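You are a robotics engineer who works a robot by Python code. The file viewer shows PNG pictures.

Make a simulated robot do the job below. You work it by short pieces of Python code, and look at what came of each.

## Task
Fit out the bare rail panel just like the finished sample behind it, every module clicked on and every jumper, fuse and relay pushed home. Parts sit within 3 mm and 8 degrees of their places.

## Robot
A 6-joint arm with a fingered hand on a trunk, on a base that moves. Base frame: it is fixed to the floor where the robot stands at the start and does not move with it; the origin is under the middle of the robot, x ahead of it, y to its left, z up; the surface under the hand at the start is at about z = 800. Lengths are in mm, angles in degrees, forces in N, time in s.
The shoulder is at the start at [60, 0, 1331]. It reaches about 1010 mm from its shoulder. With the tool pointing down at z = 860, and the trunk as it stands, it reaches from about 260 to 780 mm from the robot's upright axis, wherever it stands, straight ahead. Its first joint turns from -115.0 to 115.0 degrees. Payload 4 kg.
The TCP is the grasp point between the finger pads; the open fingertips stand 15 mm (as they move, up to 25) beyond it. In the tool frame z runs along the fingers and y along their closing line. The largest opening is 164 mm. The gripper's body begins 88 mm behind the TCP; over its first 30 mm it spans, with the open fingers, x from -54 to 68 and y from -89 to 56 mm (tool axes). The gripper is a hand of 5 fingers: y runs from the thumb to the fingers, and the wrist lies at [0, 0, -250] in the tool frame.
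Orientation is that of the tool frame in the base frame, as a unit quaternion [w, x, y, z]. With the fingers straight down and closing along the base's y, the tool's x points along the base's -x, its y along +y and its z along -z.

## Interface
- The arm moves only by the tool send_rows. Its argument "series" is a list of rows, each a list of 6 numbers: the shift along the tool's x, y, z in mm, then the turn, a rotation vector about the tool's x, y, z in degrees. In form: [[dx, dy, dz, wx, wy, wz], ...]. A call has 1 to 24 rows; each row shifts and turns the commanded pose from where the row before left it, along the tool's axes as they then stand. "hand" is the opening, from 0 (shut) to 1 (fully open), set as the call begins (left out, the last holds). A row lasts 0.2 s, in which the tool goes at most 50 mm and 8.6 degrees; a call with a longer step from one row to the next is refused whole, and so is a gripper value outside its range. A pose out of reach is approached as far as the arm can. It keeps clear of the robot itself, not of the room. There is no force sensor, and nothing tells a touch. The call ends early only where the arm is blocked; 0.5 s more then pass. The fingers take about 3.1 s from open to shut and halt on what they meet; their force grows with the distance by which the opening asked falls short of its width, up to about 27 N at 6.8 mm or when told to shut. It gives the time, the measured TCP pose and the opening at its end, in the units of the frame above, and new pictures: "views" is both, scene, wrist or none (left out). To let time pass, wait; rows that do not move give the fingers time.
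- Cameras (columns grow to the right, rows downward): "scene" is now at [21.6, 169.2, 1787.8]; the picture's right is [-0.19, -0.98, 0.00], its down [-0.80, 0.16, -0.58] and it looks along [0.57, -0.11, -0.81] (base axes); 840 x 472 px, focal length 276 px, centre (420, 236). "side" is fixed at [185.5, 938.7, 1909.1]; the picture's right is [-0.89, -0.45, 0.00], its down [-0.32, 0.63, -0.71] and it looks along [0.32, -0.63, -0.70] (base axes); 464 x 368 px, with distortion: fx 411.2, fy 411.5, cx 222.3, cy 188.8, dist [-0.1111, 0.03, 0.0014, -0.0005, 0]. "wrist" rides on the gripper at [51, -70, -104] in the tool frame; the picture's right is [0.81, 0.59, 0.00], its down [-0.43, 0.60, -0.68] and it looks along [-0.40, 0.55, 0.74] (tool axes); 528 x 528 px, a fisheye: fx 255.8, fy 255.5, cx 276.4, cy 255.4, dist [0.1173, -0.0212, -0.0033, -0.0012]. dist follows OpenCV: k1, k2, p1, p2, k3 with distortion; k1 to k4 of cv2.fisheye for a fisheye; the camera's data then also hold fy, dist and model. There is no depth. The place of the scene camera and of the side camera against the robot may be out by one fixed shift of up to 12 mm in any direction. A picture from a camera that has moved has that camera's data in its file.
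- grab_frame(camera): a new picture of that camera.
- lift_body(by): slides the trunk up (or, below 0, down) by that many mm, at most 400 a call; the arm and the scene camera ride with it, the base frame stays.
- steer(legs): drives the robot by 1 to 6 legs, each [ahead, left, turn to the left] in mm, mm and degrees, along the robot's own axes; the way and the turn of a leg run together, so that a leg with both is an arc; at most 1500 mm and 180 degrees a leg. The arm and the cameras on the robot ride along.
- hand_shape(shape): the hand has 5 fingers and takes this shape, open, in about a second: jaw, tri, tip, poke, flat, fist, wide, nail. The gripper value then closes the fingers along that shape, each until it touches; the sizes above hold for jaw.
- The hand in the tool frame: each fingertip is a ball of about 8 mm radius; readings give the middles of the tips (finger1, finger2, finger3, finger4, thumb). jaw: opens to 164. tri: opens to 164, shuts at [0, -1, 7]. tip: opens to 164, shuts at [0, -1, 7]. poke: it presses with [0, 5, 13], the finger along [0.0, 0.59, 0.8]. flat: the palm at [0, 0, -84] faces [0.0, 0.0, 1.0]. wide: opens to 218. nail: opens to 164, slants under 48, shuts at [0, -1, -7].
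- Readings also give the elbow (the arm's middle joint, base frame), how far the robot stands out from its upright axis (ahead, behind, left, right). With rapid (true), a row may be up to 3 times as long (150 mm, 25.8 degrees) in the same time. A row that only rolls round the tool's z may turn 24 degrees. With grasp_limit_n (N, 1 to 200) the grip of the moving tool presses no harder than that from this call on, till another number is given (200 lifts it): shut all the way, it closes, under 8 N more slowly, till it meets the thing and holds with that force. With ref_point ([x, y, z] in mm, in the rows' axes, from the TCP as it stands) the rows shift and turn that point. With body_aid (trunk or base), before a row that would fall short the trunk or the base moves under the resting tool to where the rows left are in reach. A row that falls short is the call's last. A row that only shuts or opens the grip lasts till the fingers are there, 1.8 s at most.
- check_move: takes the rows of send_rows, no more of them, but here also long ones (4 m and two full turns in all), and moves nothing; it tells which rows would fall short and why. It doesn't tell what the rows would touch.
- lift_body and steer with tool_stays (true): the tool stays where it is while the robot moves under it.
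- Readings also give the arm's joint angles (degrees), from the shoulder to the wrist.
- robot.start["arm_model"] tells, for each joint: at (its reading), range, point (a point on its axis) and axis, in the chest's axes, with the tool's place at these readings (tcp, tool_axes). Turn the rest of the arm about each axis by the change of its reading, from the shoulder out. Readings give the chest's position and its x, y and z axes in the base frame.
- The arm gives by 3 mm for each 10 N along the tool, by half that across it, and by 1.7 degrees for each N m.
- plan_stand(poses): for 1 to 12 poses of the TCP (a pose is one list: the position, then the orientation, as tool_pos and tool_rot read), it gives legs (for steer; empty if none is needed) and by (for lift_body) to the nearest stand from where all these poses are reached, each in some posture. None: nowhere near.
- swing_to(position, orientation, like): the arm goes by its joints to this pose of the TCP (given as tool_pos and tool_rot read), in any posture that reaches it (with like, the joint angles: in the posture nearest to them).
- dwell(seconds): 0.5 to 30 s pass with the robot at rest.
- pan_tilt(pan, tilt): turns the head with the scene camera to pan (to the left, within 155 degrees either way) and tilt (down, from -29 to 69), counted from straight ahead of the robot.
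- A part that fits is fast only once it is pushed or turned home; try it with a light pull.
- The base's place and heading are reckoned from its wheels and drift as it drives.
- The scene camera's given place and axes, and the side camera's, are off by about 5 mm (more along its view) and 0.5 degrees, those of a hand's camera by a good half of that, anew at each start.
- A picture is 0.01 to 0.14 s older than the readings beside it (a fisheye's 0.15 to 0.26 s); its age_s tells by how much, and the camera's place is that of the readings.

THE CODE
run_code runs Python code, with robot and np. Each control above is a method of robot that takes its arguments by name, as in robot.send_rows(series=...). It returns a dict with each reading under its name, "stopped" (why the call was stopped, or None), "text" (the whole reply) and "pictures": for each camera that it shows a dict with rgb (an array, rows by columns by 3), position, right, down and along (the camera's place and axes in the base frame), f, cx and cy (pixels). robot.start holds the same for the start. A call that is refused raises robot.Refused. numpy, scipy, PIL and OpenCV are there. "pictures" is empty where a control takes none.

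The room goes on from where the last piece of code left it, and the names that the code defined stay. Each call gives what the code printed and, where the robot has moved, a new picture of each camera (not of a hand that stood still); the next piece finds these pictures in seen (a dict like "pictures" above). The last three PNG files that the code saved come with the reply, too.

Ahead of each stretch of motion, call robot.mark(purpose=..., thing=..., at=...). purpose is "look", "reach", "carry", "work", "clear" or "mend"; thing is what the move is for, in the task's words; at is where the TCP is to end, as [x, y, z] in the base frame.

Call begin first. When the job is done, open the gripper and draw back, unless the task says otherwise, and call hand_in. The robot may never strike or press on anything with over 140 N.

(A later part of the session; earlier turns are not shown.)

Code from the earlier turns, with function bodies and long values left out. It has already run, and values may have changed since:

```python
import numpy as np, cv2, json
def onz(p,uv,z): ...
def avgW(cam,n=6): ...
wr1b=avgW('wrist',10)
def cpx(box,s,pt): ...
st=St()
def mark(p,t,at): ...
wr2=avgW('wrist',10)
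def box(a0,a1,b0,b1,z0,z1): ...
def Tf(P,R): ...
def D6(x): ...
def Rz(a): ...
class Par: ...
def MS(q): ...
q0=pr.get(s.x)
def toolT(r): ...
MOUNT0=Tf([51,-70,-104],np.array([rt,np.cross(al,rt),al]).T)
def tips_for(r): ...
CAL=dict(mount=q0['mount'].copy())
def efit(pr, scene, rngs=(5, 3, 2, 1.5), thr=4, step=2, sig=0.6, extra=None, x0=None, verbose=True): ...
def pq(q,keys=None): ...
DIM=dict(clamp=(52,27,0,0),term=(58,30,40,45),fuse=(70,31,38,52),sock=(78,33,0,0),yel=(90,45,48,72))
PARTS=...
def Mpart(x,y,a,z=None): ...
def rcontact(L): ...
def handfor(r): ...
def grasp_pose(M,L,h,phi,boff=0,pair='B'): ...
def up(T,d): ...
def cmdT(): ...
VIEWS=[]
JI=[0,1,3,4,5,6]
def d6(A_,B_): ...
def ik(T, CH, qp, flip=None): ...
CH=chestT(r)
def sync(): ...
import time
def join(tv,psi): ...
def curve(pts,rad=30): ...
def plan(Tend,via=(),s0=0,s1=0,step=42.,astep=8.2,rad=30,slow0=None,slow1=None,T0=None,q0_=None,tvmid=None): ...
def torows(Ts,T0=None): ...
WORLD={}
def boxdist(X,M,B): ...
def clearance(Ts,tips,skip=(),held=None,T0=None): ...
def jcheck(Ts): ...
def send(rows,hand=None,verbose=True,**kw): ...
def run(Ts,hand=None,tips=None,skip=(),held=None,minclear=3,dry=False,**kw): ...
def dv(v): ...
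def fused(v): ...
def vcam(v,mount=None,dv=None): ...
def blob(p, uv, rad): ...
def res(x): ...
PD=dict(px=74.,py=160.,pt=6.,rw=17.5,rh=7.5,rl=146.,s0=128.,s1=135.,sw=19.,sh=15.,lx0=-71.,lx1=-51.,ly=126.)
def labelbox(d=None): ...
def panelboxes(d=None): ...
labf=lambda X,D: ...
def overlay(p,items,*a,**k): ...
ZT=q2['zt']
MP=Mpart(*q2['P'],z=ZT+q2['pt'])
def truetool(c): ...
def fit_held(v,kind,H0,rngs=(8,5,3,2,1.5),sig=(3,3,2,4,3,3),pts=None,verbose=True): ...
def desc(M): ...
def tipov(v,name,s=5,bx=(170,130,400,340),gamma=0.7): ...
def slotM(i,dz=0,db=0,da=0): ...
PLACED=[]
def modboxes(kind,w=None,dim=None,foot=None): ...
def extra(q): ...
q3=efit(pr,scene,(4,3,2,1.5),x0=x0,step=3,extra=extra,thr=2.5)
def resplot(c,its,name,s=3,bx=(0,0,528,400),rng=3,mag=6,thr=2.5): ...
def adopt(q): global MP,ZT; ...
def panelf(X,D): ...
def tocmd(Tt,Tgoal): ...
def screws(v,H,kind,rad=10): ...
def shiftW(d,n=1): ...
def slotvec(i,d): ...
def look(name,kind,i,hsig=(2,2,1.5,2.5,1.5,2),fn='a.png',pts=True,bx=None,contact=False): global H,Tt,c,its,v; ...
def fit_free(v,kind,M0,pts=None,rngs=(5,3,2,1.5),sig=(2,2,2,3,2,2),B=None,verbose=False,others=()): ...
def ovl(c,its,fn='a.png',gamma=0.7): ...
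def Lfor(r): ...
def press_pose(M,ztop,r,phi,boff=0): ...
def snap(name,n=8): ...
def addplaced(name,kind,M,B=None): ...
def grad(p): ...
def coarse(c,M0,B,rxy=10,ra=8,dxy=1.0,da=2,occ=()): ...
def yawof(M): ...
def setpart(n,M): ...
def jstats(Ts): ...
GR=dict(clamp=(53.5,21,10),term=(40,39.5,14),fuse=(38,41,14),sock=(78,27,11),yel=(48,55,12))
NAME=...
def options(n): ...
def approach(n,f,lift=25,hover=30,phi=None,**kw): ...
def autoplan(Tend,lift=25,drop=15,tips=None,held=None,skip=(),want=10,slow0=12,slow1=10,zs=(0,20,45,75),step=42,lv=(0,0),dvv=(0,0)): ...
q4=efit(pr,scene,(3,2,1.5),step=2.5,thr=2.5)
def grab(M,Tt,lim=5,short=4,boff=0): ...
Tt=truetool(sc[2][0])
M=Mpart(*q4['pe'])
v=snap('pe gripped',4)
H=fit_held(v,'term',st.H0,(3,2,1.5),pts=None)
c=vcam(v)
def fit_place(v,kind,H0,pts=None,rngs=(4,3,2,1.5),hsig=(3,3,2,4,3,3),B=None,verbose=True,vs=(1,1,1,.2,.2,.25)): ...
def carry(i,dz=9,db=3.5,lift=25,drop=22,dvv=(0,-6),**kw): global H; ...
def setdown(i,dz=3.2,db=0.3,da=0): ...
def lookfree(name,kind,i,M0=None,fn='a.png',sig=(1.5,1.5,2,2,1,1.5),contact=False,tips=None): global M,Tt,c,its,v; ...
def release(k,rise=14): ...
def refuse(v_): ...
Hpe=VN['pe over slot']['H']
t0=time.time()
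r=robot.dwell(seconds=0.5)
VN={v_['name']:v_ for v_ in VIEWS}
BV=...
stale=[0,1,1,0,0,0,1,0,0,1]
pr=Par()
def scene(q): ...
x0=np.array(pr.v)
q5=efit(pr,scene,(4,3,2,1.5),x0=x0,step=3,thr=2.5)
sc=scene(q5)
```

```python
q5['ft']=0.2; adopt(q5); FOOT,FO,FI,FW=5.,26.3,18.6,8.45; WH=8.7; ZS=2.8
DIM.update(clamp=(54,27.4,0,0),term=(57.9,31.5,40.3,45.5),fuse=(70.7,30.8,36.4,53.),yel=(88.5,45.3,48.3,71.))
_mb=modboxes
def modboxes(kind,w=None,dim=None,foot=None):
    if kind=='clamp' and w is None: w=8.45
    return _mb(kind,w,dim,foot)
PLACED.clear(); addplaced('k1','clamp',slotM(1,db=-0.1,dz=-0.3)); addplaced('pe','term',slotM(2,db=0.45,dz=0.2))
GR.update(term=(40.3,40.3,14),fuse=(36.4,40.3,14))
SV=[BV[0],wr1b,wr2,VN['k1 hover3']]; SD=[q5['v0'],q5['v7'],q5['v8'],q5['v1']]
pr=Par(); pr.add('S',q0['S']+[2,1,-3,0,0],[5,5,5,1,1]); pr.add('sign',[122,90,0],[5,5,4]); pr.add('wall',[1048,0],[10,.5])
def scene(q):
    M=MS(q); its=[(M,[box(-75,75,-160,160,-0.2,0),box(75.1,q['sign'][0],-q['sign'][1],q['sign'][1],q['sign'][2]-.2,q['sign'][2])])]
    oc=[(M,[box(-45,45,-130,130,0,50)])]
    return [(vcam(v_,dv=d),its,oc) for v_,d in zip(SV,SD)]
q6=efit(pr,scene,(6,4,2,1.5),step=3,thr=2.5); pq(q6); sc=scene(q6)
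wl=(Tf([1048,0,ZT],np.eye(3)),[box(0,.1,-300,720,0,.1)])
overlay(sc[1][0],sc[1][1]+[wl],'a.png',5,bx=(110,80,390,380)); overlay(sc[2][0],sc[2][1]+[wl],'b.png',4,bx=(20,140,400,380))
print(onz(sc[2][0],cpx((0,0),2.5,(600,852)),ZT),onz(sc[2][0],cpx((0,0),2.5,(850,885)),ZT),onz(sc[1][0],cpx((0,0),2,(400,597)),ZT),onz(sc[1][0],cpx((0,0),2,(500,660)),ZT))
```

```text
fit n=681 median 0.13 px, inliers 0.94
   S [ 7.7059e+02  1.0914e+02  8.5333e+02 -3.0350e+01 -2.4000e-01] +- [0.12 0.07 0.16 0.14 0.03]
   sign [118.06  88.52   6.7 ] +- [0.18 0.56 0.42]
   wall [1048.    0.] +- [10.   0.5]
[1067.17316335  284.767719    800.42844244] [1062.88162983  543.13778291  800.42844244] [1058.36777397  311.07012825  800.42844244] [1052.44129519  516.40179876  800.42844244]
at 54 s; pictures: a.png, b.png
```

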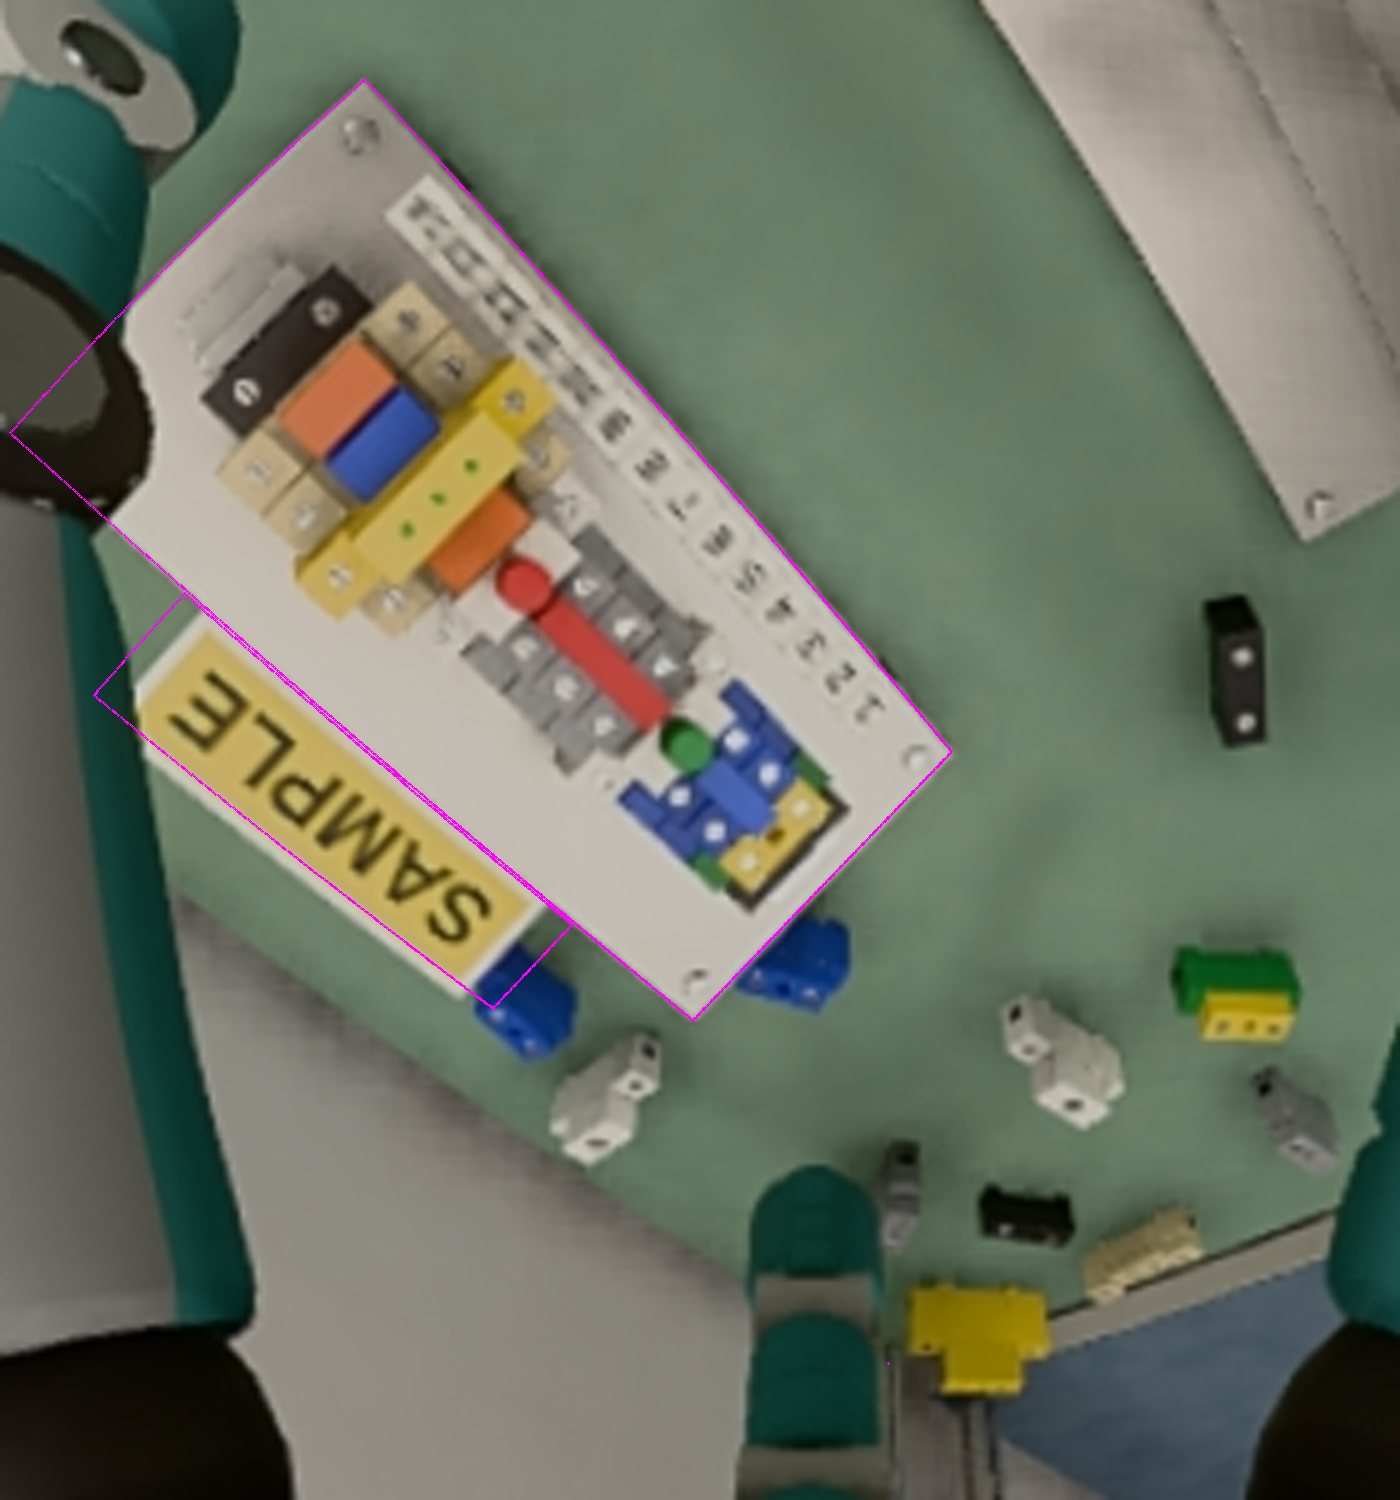

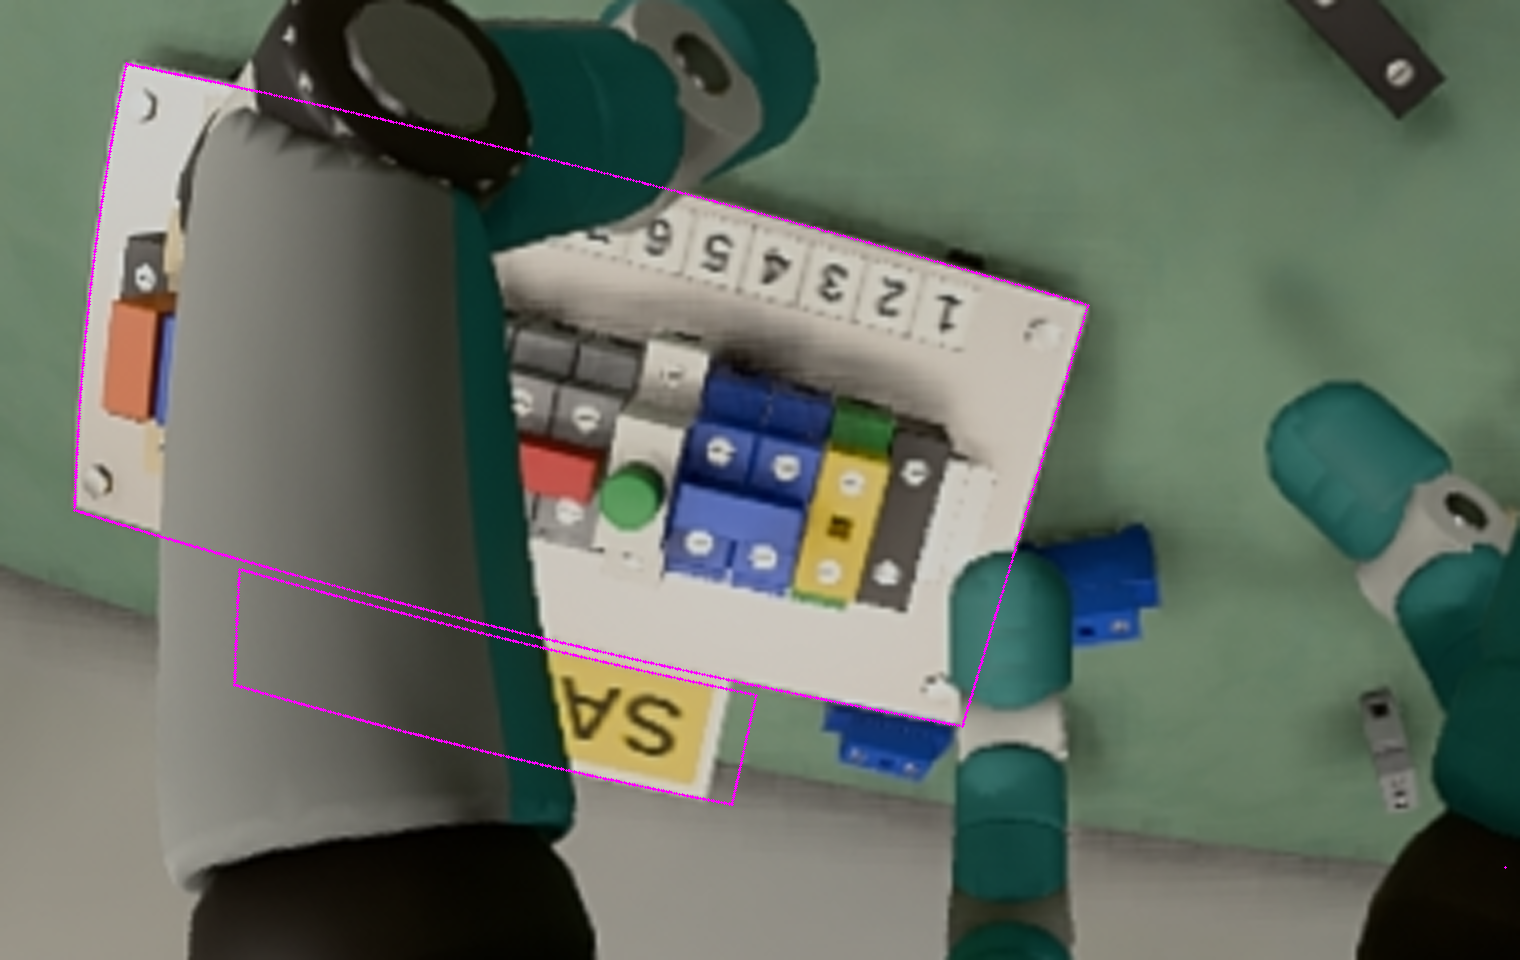

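```python
MSA=MS(q6)
WORLD['sample']=(MSA,[box(-75,75,-160,160,-7,0),box(-45,45,-128,128,0,50),box(-25,25,-110,100,0,66),box(-25,25,-73,-53,0,76),box(75,124,-81,81,-4,2),box(-20,20,-146,146,0,18)])
WORLD['stand']=(np.eye(4),[box(705,835,215,245,800,815),box(790,835,215,245,800,870),box(760,835,215,245,800,845)])
WORLD['wall']=(np.eye(4),[box(1052,1100,-600,1500,0,2500),box(1015,1060,665,710,800,2500)])
def sq(t): 
    t=t.copy(); t[[0,3]]=t[[0,3]]*[.82,.82,0]+[0,0,3.5]; return t
def scan(n,skip=(),phis=(-10,0,5,10,15,20,25,30),pairs='BA',h=None):
    k,x,y,a=PARTS[n]; L,h0,_=GR[k]; h=h0 if h is None else h
    for pair in pairs:
      for f in(0,180):
        for phi in phis:
            Tg=grasp_pose(Mpart(x,y,a+f),L,h,phi if pair=='B' else -phi,pair=pair); q=ik(Tg,CH,None,0)
            if q is None: continue
            c1_=clearance([up(Tg,d) for d in(60,30,15,0)],tips_for(rcontact(L)+5),skip=(n,*skip))[0]; c2_=clearance([up(Tg,d) for d in(60,30,15,0)],sq(tips_for(rcontact(L)-1)),skip=(n,*skip))[0]
            if min(c1_[0],c2_[0])>-4: print(n,pair,f,phi,np.round(q[JI]).astype(int).tolist(),c1_[:3],c2_[:3])
scan('b1',pairs='B'); scan('b2',skip=('b1',))
```

```text
b1 B 0 5 [2, 56, 89, -4, 39, 42] (-1.4, 'sample', 'f3') (-1.2, 'sample', 'f3')
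b1 B 0 10 [1, 59, 84, -7, 46, 46] (0.5, 'sample', 'f3') (1.2, 'sample', 'f3')
b1 B 0 15 [0, 62, 79, -10, 52, 48] (2.2, 'sample', 'f3') (3.4, 'sample', 'f3')
b1 B 0 20 [-1, 65, 74, -11, 59, 50] (3.7, 'sample', 'f3') (5.2, 'table', 'f1')
b1 B 0 25 [-2, 69, 68, -13, 66, 51] (4.2, 'table', 'f1') (-1.9, 'table', 'f1')
b2 A 0 -10 [7, 64, 73, 0, 33, -70] (1.6, 'sample', 'f1') (13.2, 'sample', 'f1')
b2 A 0 0 [7, 71, 59, 0, 51, -70] (1.7, 'sample', 'f1') (12.3, 'sample', 'f1')
b2 A 0 5 [7, 75, 49, 0, 60, -71] (1.8, 'sample', 'f1') (13.1, 'sample', 'f1')
b2 A 0 10 [7, 82, 37, 0, 71, -71] (2.1, 'sample', 'f1') (13.9, 'sample', 'f1')
b2 A 180 10 [7, 62, 78, -1, 30, 110] (-3.8, 'wall', 'f1') (14.3, 'wall', 'f1')
b2 A 180 15 [7, 60, 83, -1, 22, 111] (-0.3, 'wall', 'f1') (12.6, 'table', 'f4')
b2 A 180 20 [7, 59, 88, -3, 14, 112] (4.0, 'wall', 'f1') (5.2, 'table', 'f4')
b2 A 180 25 [7, 58, 92, -8, 6, 118] (4.2, 'table', 'f4') (-1.9, 'table', 'f4')
at 54 s; pictures: none, as the robot has not moved
```

```python
def run(Ts,hand=None,tips=None,skip=(),held=None,minclear=3,dry=False,settle=1,**kw):
    rows=torows(Ts); tips=st.r['fingertips'] if tips is None else tips
    cl=clearance(Ts,tips,skip,held,cmdT()); jc=jcheck(Ts); print(len(rows),'rows;',jc,'| clear',cl[:3])
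    k=max(1,int(np.ceil(len(rows)/24))); t=robot.check_move(series=rows if k==1 else torows(Ts[::-1][::k][::-1]))['text']
    if not t.startswith('every row'): print(t)
    if dry: return
    if not t.startswith('every row') or cl[0][0]<minclear or jc=='UNREACHABLE': raise RuntimeError('check failed, not moved')
    return send(rows+[[0.]*6]*settle,hand,**kw)
def snap(name,n=8):
    time.sleep(0.3); robot.grab_frame(camera='wrist')
    p=avgW('wrist',n); p['Tt']=toolT(st.r); p['Tc']=cmdT(); p['tips']=np.array(st.r['fingertips']); p['name']=name; p['q']=st.r['joint angles']; VIEWS.append(p); return p
def gpose(M,gr=None,boff=0):
    L,h,phi=st.gr if gr is None else gr; return grasp_pose(M@Tf([0,0,0],Rz(st.yo)),L,h,phi if st.pair=='B' else -phi,boff,st.pair)
def approach(n,f,lift=25,hover=30,phi=None,pair='B',yo=0,margin=7,h=None,**kw):
    k,x,y,a=PARTS[n]; st.Mobj=Mpart(x,y,a+f); st.gr=(GR[k][0],GR[k][1] if h is None else h,GR[k][2] if phi is None else phi); st.pair=pair; st.yo=yo; Tg=gpose(st.Mobj); ro=rcontact(GR[k][0])+margin; st.obj=n; st.ro=ro
    mark('reach',NAME[n[0]],Tg[:3,3]); rmax=max(ro,-st.r['fingertips'][4][1])
    Ts=autoplan(up(Tg,hover),lift=lift,tips=tips_for(rmax),**kw); return run(Ts,hand=handfor(ro),tips=tips_for(rmax),minclear=0)
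def locate(fn='a.png',extra=(),occ=()):
    global v,c,M,Tt
    n=st.obj; k=PARTS[n][0]; B=modboxes(k); v=snap(n+' hover'); dv(v); c=vcam(v); M0=coarse(c,st.Mobj,B,9,9,occ=occ)
    pr=Par(); pr.add('m',np.zeros(3),3); pr.add('z',0,0.7)
    Mq=lambda q:M0@Tf([q['m'][0],q['m'][1],q['z']],Rz(q['m'][2]))
    q=efit(pr,lambda q:[(c,[(Mq(q),B)],list(occ))],(3,2,1.5),thr=2.5); M=Mq(q); Tt=truetool(c); WORLD[n]=(M,B)
    print('vs expected',np.round(d6(st.Mobj,M),2),'z',round(q['z'],2)); ovl(c,[(M,B)]+list(extra),fn)
approach('b1',0,lift=12,phi=18,hover=45,margin=6,lv=(3,-3),drop=25,want=8)
locate(occ=[WORLD['sample']]); overlay(c,[(MSA,WORLD['sample'][1][:1]),(M,modboxes('term'))],'b.png',3,bx=(60,100,400,400))
```

```text
plan (20, 0, 0, 1) mid clearance 8.7
17 rows; jmargin [69, 45, 3, 139, 21, 76] maxstep [5, 4, 7, 6, 4, 6] min|q6| 14 end [-1, 58, 79, -10, 59, 48] | clear [(5.0, 'sample', 'f3', '51/51'), (11.4, 'pe', 'f3', '1/51'), (25.4, 'k1', 'th', '1/51')]
t 58.2 cmd [835.1 318.3 889.1] err [-0.1 -0.5 -1.1] rot [-0.44 -0.17  0.04] grip 56.5 chest z 1241.9
vs cmd: reading [-0.11  0.4   1.13 -0.41 -0.21  0.11] cam [ 0.59 -0.53  0.18 -0.36 -0.22  0.09]
fit n=204 median 0.31 px, inliers 0.93
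vs expected [ 0.35  0.1  -0.89  0.    0.    0.18] z -0.89
at 58 s; pictures: scene, wrist, side, a.png, b.png
```

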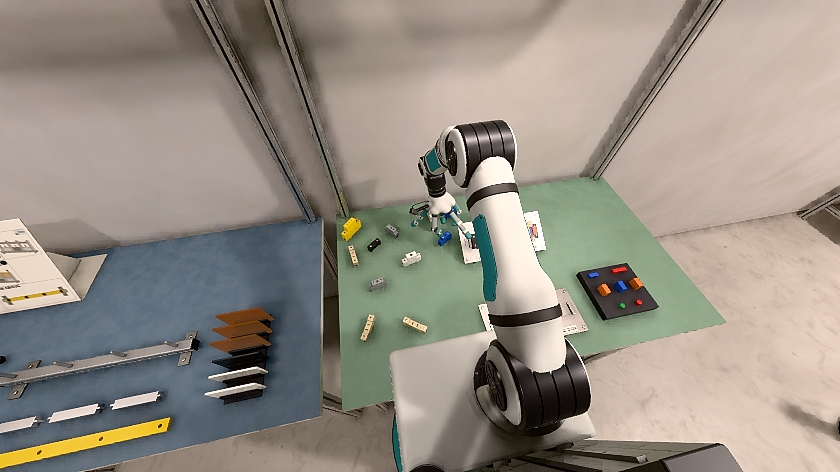

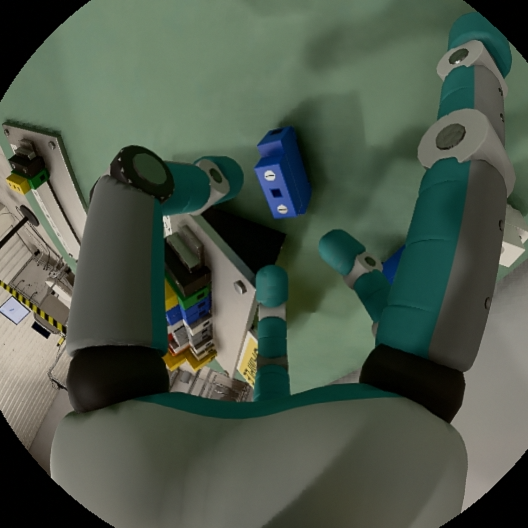

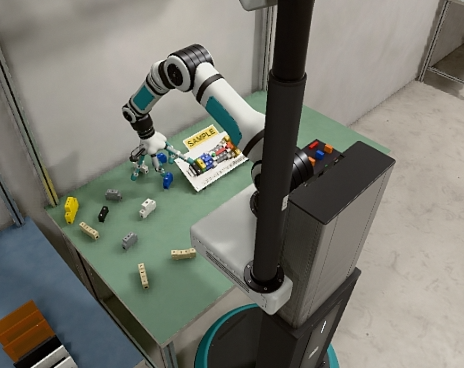

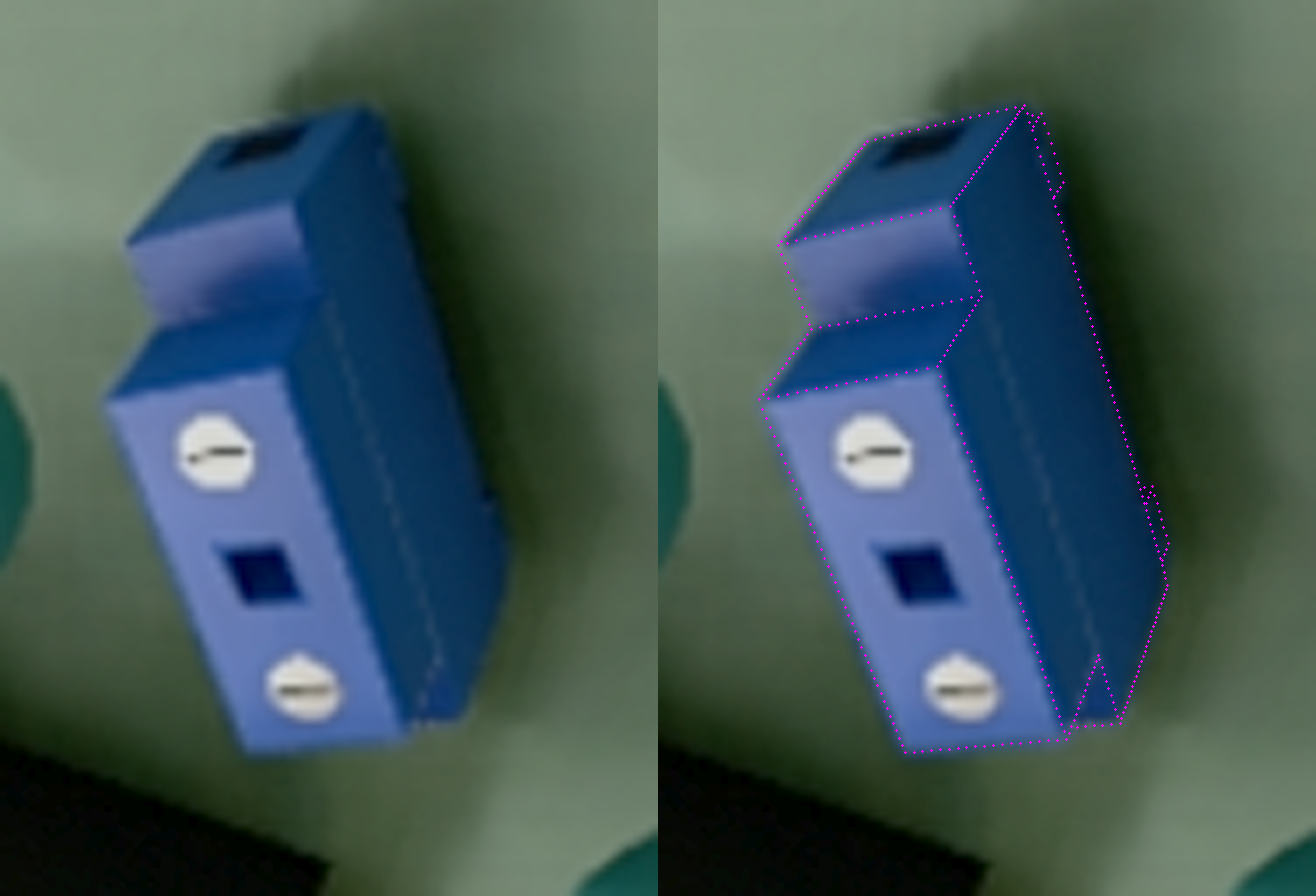

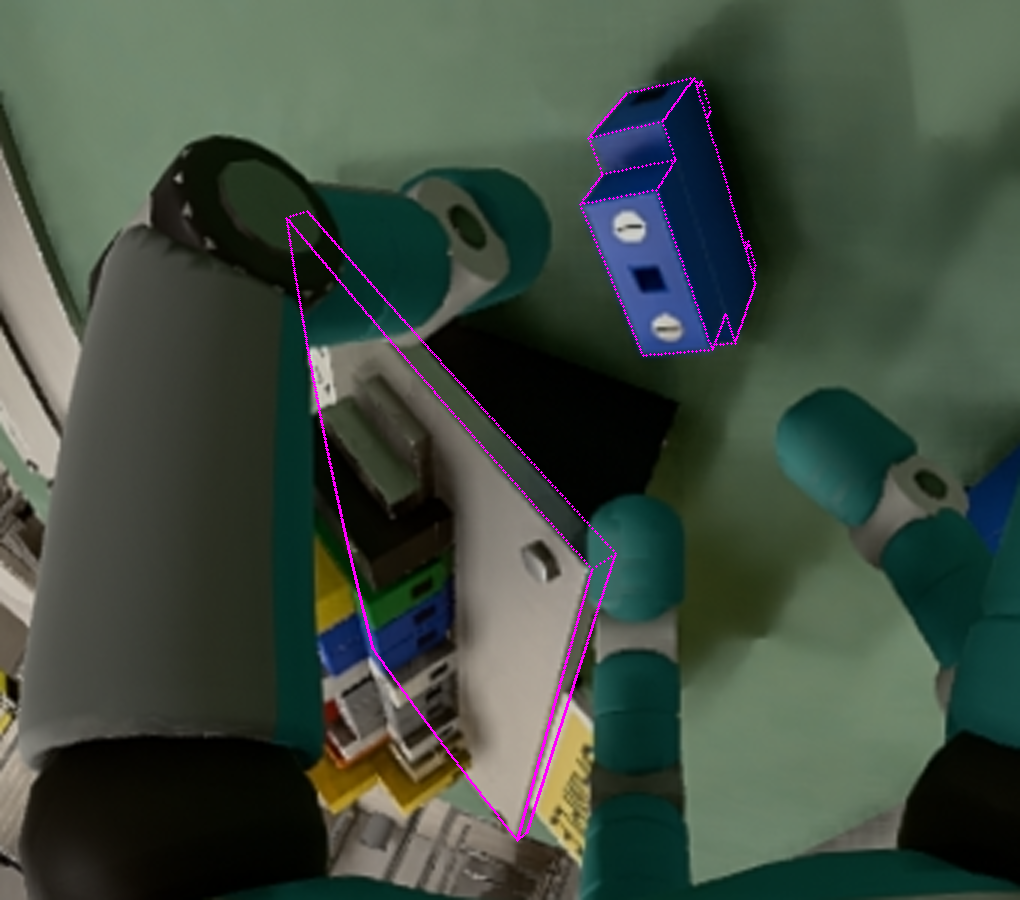

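```python
def grab(lim=5,short=4,boff=0,minclear=-0.5):
    global H,v
    n=st.obj; k=PARTS[n][0]; Tg=up(gpose(M,boff=boff),0.4); Tc=tocmd(Tt,Tg); dd=d6(cmdT(),Tc); print('to grasp',np.round(dd,1)); assert np.abs(dd[3:]).max()<15
    hgt=st.P[2]-Tc[2,3]
    run(plan(Tc,via=[Tc[:3,3]+[0,0,hgt*0.6]],step=16,slow1=5,s1=hgt*0.4),minclear=minclear,settle=0)
    r=send([[0]*6]*2,hand=handfor(rcontact(st.gr[0])-short),grasp_limit_n=lim,verbose=False); print('grip',r['grip_width'],r['fingertips'])
    st.H0=np.linalg.inv(Tg)@M; st.M=M
    v=snap(n+' gripped',4); H=fit_held(v,k,st.H0,(4,3,2,1.5),sig=(3,2,1,3,1,3),verbose=False); dd=d6(st.H0,H); print('in hand vs plan',np.round(dd,1))
    c=vcam(v); ovl(c,[(truetool(c)@H,modboxes(k))],'b.png'); assert np.abs(dd[:3]).max()<7 and np.abs(dd[3:]).max()<6
def slotM(i,dz=0,db=0,da=0):
    # da, db in the usual slot frame (a toward the robot, b to the right); flipped for pair A
    return MP@Tf([-da,(7.5-i)*18.0-db,ZS+dz],Rz(180))
def flipH():
    global H
    H=H@Tf([0,0,0],Rz(180))
grab(boff=0.5)
carry(3,lift=45,dz=9,db=3.5,want=7)
look('b1 over slot','term',3,hsig=(2,2,.7,3,1,2),pts=False)
```

```text
to grasp [13.8  4.6 42.7  0.3  0.2 -0.3]
4 rows; jmargin [111, 78, 69, 154, 23, 124] maxstep [0, 2, 2, 1, 1, 0] min|q6| 57 end [-1, 64, 76, -10, 57, 48] | clear [(2.5, 'sample', 'f3', '3/12'), (3.7, 'b1', 'th', '12/12'), (16.0, 'table', 'f1', '12/12')]
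t 59.4 cmd [835.7 318.5 844. ] err [-0.9 -0.8  0.7] rot [-0.3  -0.39  0.05] grip 56.5 chest z 1241.9
grip 44.3 [[101.3, -33.2, -1.5], [15.5, 21.0, 5.1], [-15.8, 22.4, 4.1], [-102.5, -33.2, -2.2], [0.4, -27.5, 6.2]]
in hand vs plan [ 0.3  1.9 -0.3  0.   0.9 -0.7]
plan (75, 0, 0, 1) mid clearance 14.4
18 rows; jmargin [61, 40, 6, 136, 23, 86] maxstep [6, 6, 8, 5, 4, 6] min|q6| 22 end [51, 37, 138, 28, 22, 83] | clear [(3.5, 'table', 'held', '1/54'), (3.6, 'pe', 'held', '54/54'), (4.2, 'panel', 'held', '54/54')]
t 65.6 cmd [474.  179.1 863.6] err [-0.9 -2.2  0.7] rot [-0.28 -0.06 -0.09] grip 43.0 chest z 1242.0
[[97.5, -30.5, 1.7], [15.9, 20.1, 5.0], [-15.9, 20.7, 6.1], [-92.1, -30.5, 3.5], [0.3, -27.1, 5.5]]
vs cmd: reading [ 1.5   1.48 -1.34 -0.01  0.29  0.07] cam [ 0.02  0.96 -2.12 -0.07  0.08  0.15]
fit n=669 median 0.18 px, inliers 0.91
  dv [ 0.52  0.66 -1.22  0.1  -0.06  0.03] dh [ 0.73  0.36 -0.59 -2.73  0.92 -1.07]
module vs slot [ 0.94  3.96 10.16 -2.66  0.98 -1.22]  tool true-cmd [-0.95 -1.95  1.71]
tips in module [[-62.8, 86.8, 19.8], [11.9, 28.4, 35.3], [22.9, -0.6, 42.5], [-0.6, -85.8, 67.5], [-27.6, -1.3, 41.3]]
at 66 s; pictures: scene, wrist, side, b.png, a.png
```

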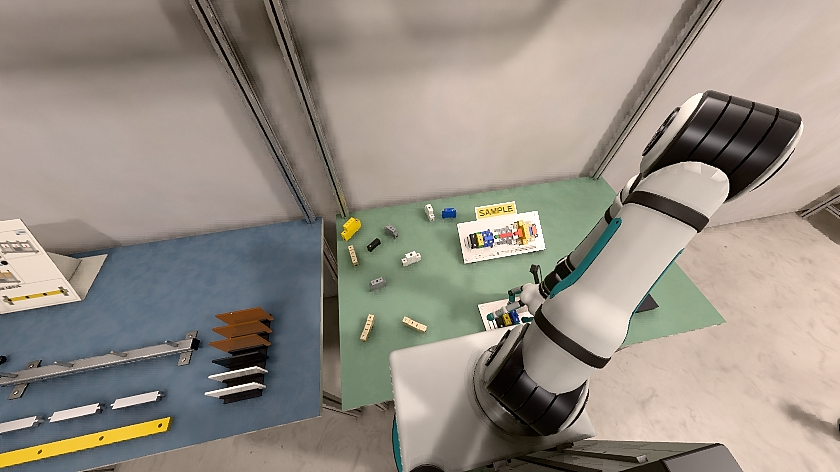

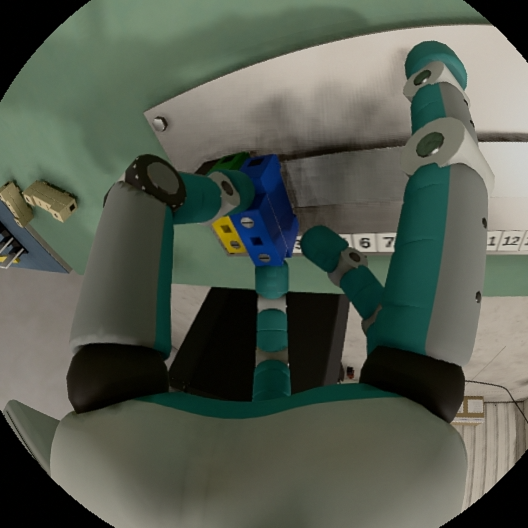

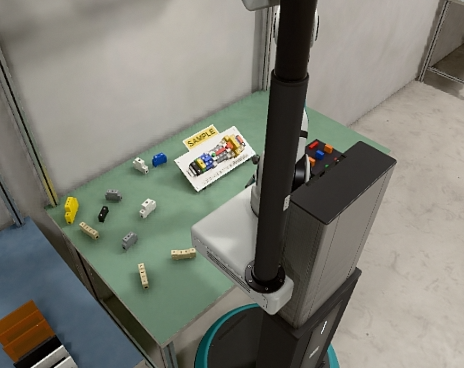

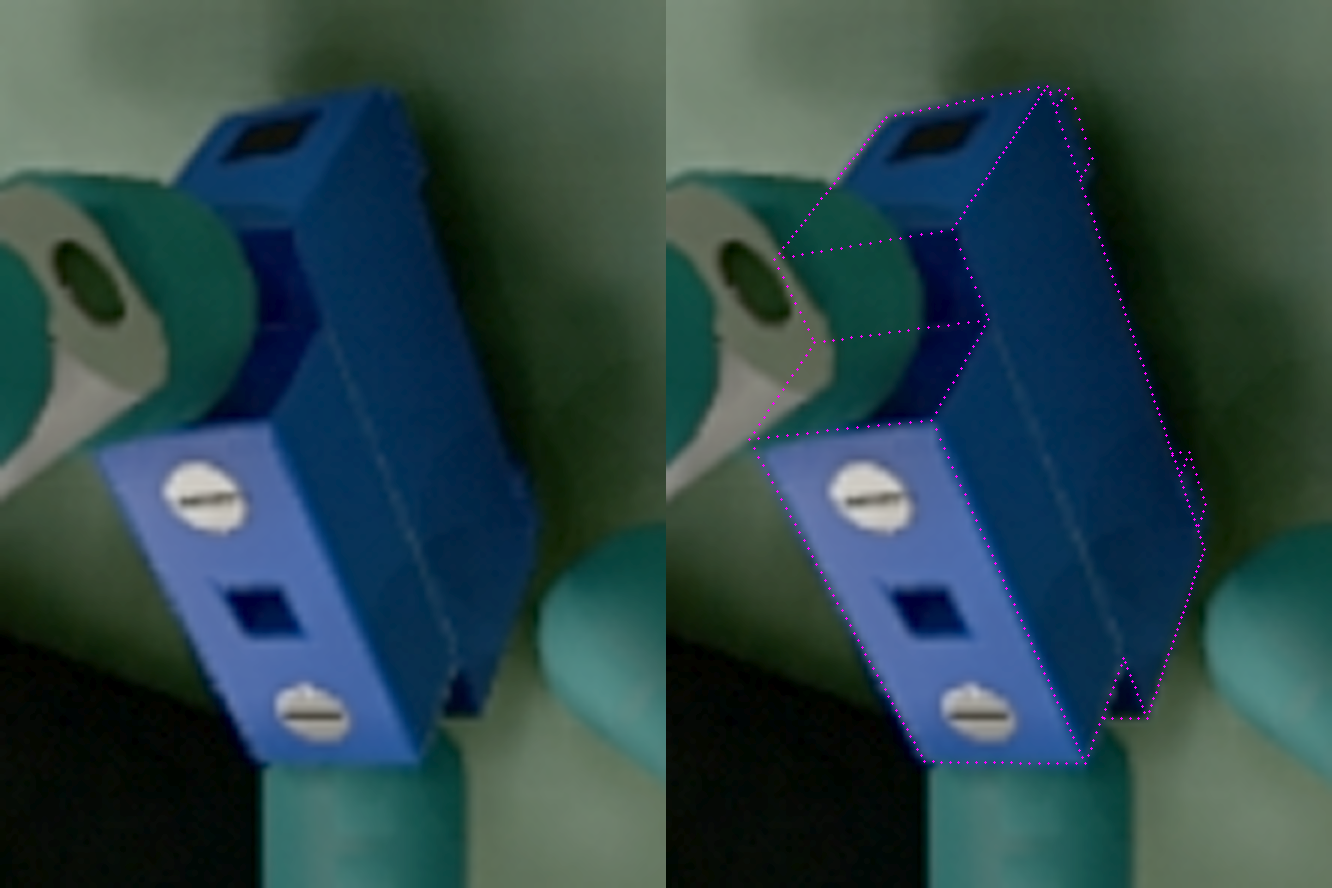

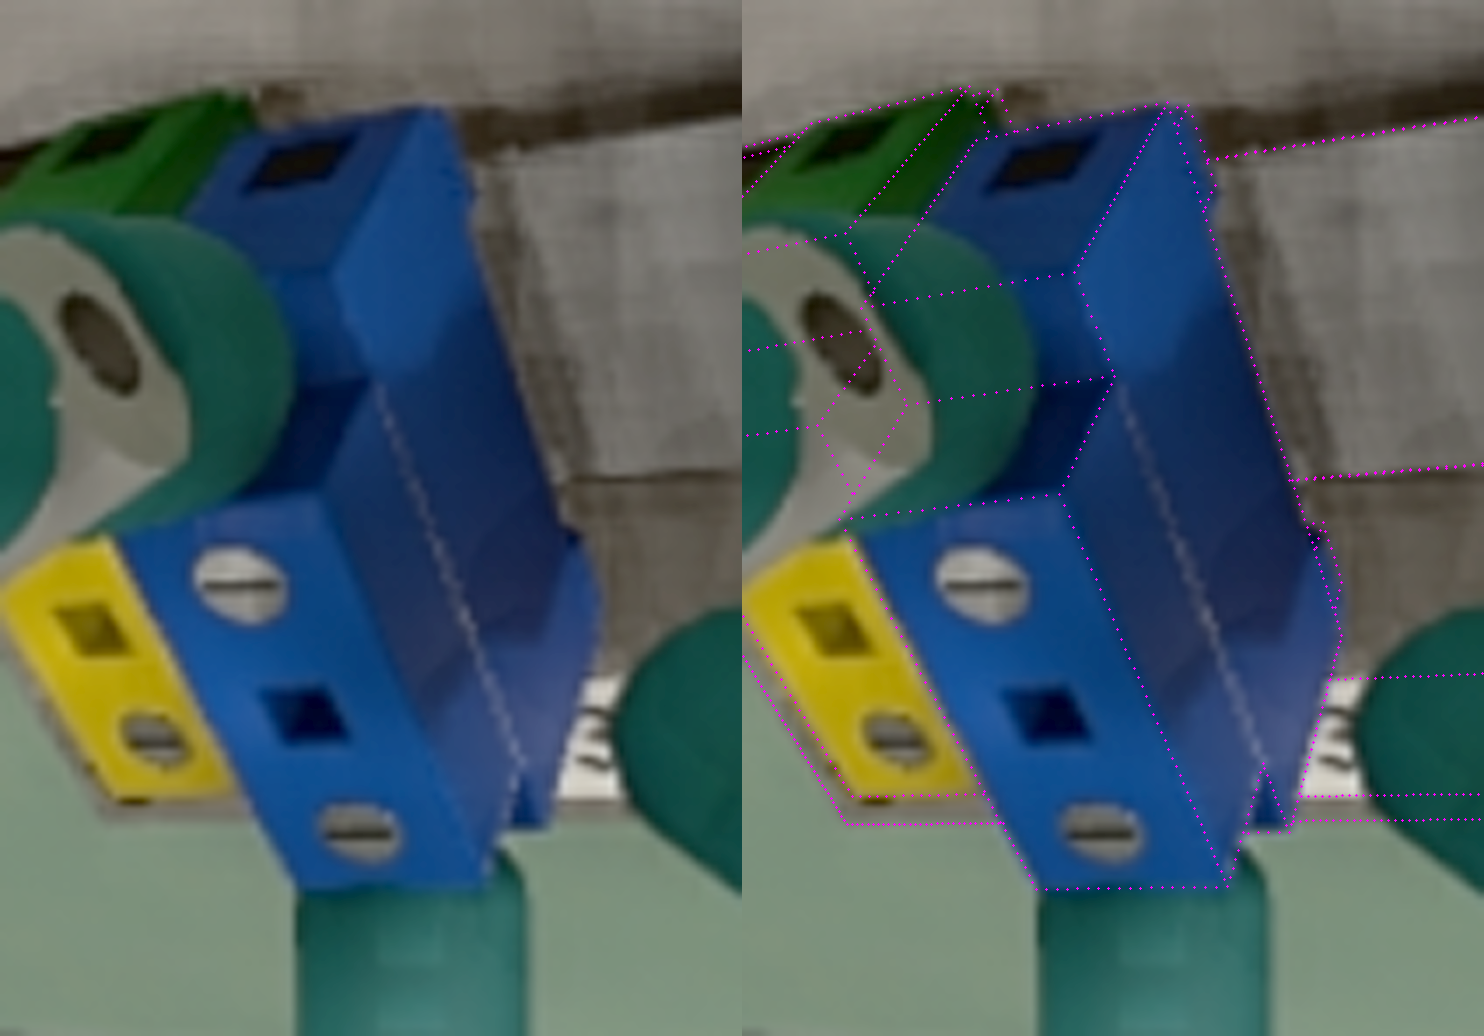

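```python
def setdown(i,dz=2.8,db=0.3,da=0):
    Hi=np.linalg.inv(H); cur=d6(slotM(i),Tt@H); z1=max(7.0,cur[2]-2)
    Ts=[tocmd(Tt,slotM(i,dz=z,db=b,da=da)@Hi) for z,b in((z1,db+1.0),(6.0,db+0.2),(4.2,db),(dz,db))]
    return run(Ts,minclear=-2,held=(H,modboxes(PARTS[st.obj][0])))
setdown(3,db=0.3)
look('b1 set','term',3,hsig=(1.5,1.5,.7,2,1,1.5),pts=False)
```

```text
4 rows; jmargin [64, 55, 8, 137, 62, 85] maxstep [3, 0, 1, 2, 3, 3] min|q6| 19 end [48, 38, 139, 27, 19, 86] | clear [(-0.4, 'pe', 'f3', '12/12'), (0.2, 'panel', 'held', '5/12'), (10.9, 'table', 'held', '12/12')]
t 66.7 cmd [475.9 184.9 856.7] err [-2.2 -1.5  2.9] rot [ 0.26 -0.01 -0.39] grip 42.9 chest z 1242.1
vs cmd: reading [-0.11  2.39 -3.15  0.2  -0.22  0.36] cam [ 0.36  0.08 -2.97  0.02 -0.18  0.18]
fit n=604 median 0.17 px, inliers 0.92
  dv [-0.26  0.22 -1.91  0.17  0.07 -0.02] dh [-0.11  0.21 -0.12  1.36 -0.64  0.8 ]
module vs slot [ 0.1   0.42  4.55  1.12 -0.53  0.68]  tool true-cmd [-0.8  -1.11  3.53]
tips in module [[-61.7, 87.0, 18.5], [12.3, 27.9, 34.6], [23.0, -1.1, 42.4], [-1.3, -85.3, 69.7], [-27.5, -1.1, 41.7]]
at 67 s; pictures: scene, wrist, side, a.png
```

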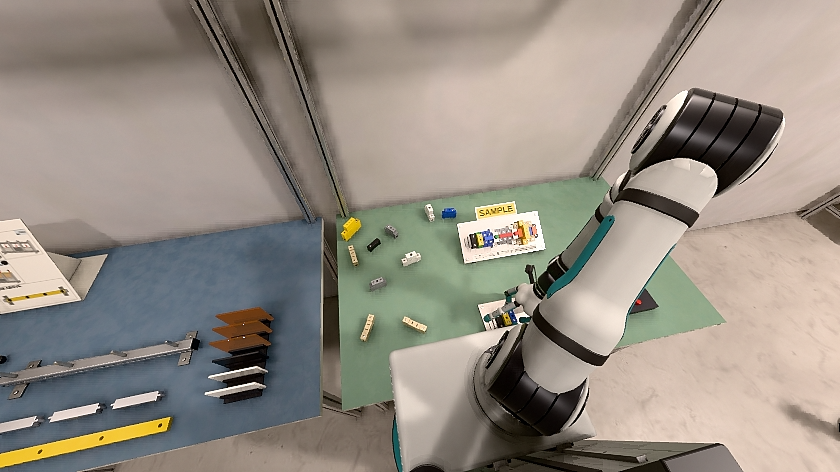

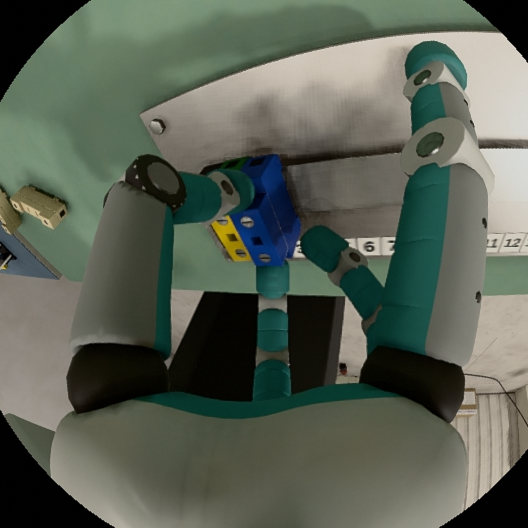

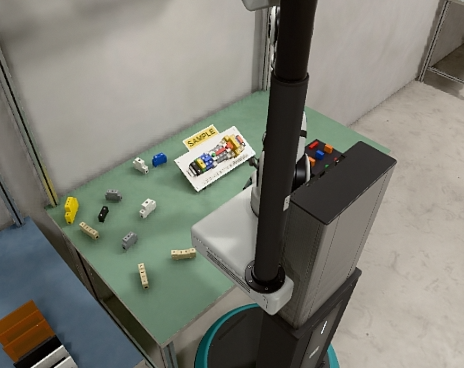

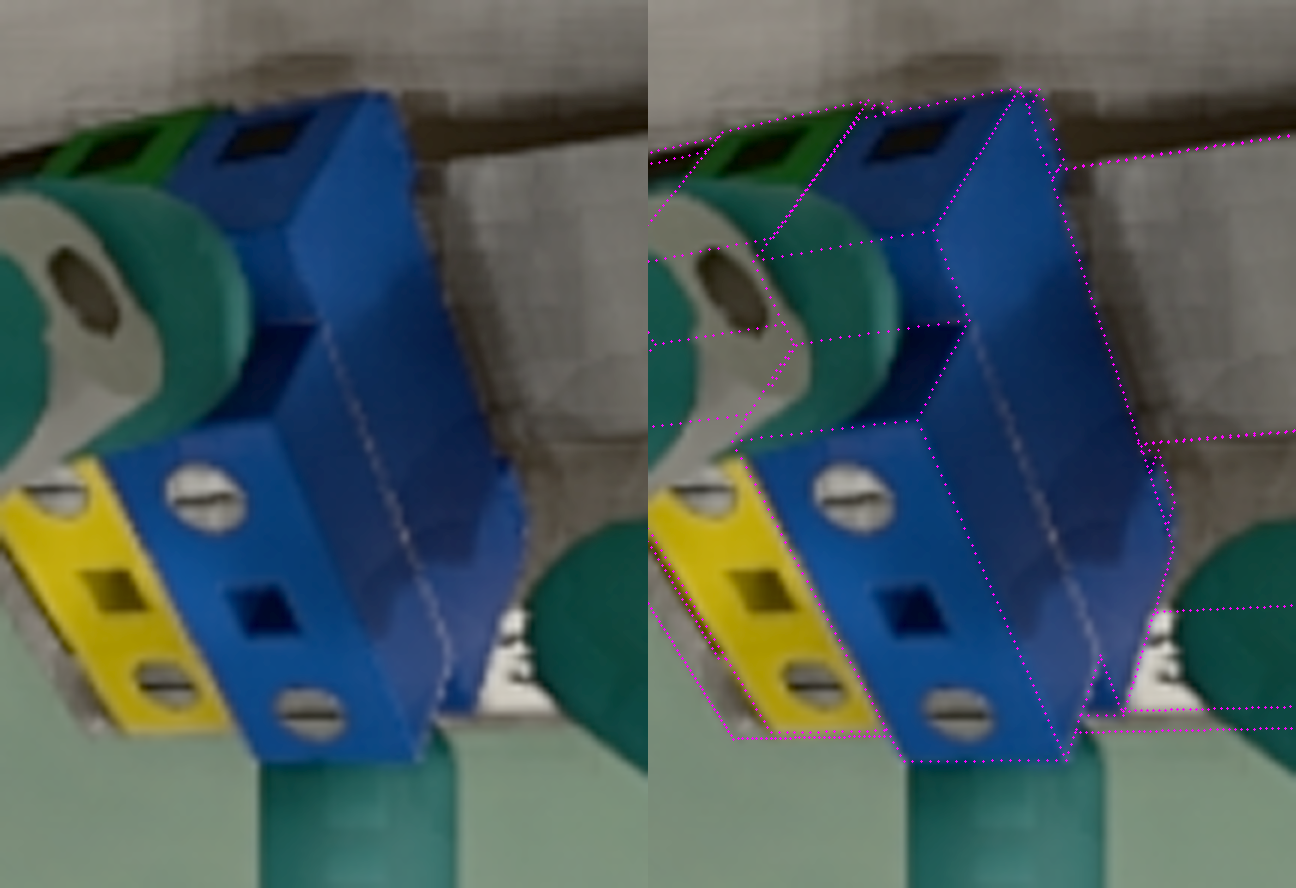

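```python
def push(i,depth=10,da=0,db=0,kind=None):
    mark('work',NAME[st.obj[0]],st.P+[0,0,-depth]); n=max(2,int(np.ceil(depth/2.8)))
    r=run(shiftW(slotvec(i,[da,db,-depth]),n),minclear=-12); print(r['fingertips'])
    look(st.obj+' press',PARTS[st.obj][0],i,hsig=(1.5,1.5,2,3,1,1.5),pts=False,contact=True,fn='b.png')
def pull(i,rise=12):
    Mp=Tt@H; r=run([up(cmdT(),rise*f) for f in(.4,.72,1)],minclear=-12)
    lookfree(st.obj+' pulled',PARTS[st.obj][0],i,Mp,contact=True)
push(3,10,db=0.0)
if d6(slotM(3),Tt@H)[2]<1.3: pull(3,11.5)
```

```text
4 rows; jmargin [64, 56, 9, 135, 63, 87] maxstep [0, 1, 0, 1, 1, 1] min|q6| 18 end [48, 40, 138, 29, 18, 84] | clear [(-2.4, 'pe', 'th', '12/12'), (5.6, 'panel', 'f1', '12/12'), (12.7, 'table', 'f1', '12/12')]
t 68.0 cmd [475.9 184.9 846.7] err [-0.2 -1.9  7.9] rot [ 0.42 -0.26 -0.1 ] grip 45.0 chest z 1241.4
[[97.5, -30.5, 1.7], [15.9, 20.1, 5.0], [-16.2, 22.3, 5.8], [-92.1, -30.5, 3.5], [0.3, -27.1, 5.5]]
vs cmd: reading [-0.45  0.43 -8.14  0.4  -0.31  0.01] cam [-1.01  0.52 -7.96  0.39 -0.42  0.21]
fit n=606 median 0.17 px, inliers 0.93
  dv [ 0.25 -0.21  0.05  0.12 -0.03  0.07] dh [ 0.96  0.73  1.12 -1.27  0.42 -0.42]
module vs slot [-0.06  0.61  0.02 -0.52  0.02  0.23]  tool true-cmd [-0.09 -1.76  7.82]
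tips in module [[-63.1, 86.3, 18.8], [11.2, 27.4, 34.2], [23.7, -1.3, 41.7], [-1.8, -86.7, 66.6], [-28.4, -2.1, 40.4]]
3 rows; jmargin [64, 55, 8, 136, 62, 86] maxstep [1, 1, 0, 1, 1, 1] min|q6| 18 end [48, 37, 139, 27, 19, 86] | clear [(-2.0, 'pe', 'th', '1/9'), (7.2, 'panel', 'f1', '1/9'), (14.2, 'table', 'f1', '1/9')]
t 68.8 cmd [475.9 184.9 858.2] err [-0.7 -1.6  0.5] rot [ 0.15  0.03 -0.38] grip 42.1 chest z 1242.2
module vs slot [-0.05  0.56  0.02 -0.4  -0.02  0.35] true-cmd [-0.78 -1.99 -1.54] dv [ 1.03  0.74  1.68  0.13 -0.11 -0.04]
tips in slot [[-62.7, 87.2, 20.4], [11.8, 28.6, 36.2], [25.8, 1.3, 42.0], [-0.9, -85.3, 69.1], [-27.7, -0.9, 42.4]]
at 69 s; pictures: scene, wrist, side, b.png, a.png
```

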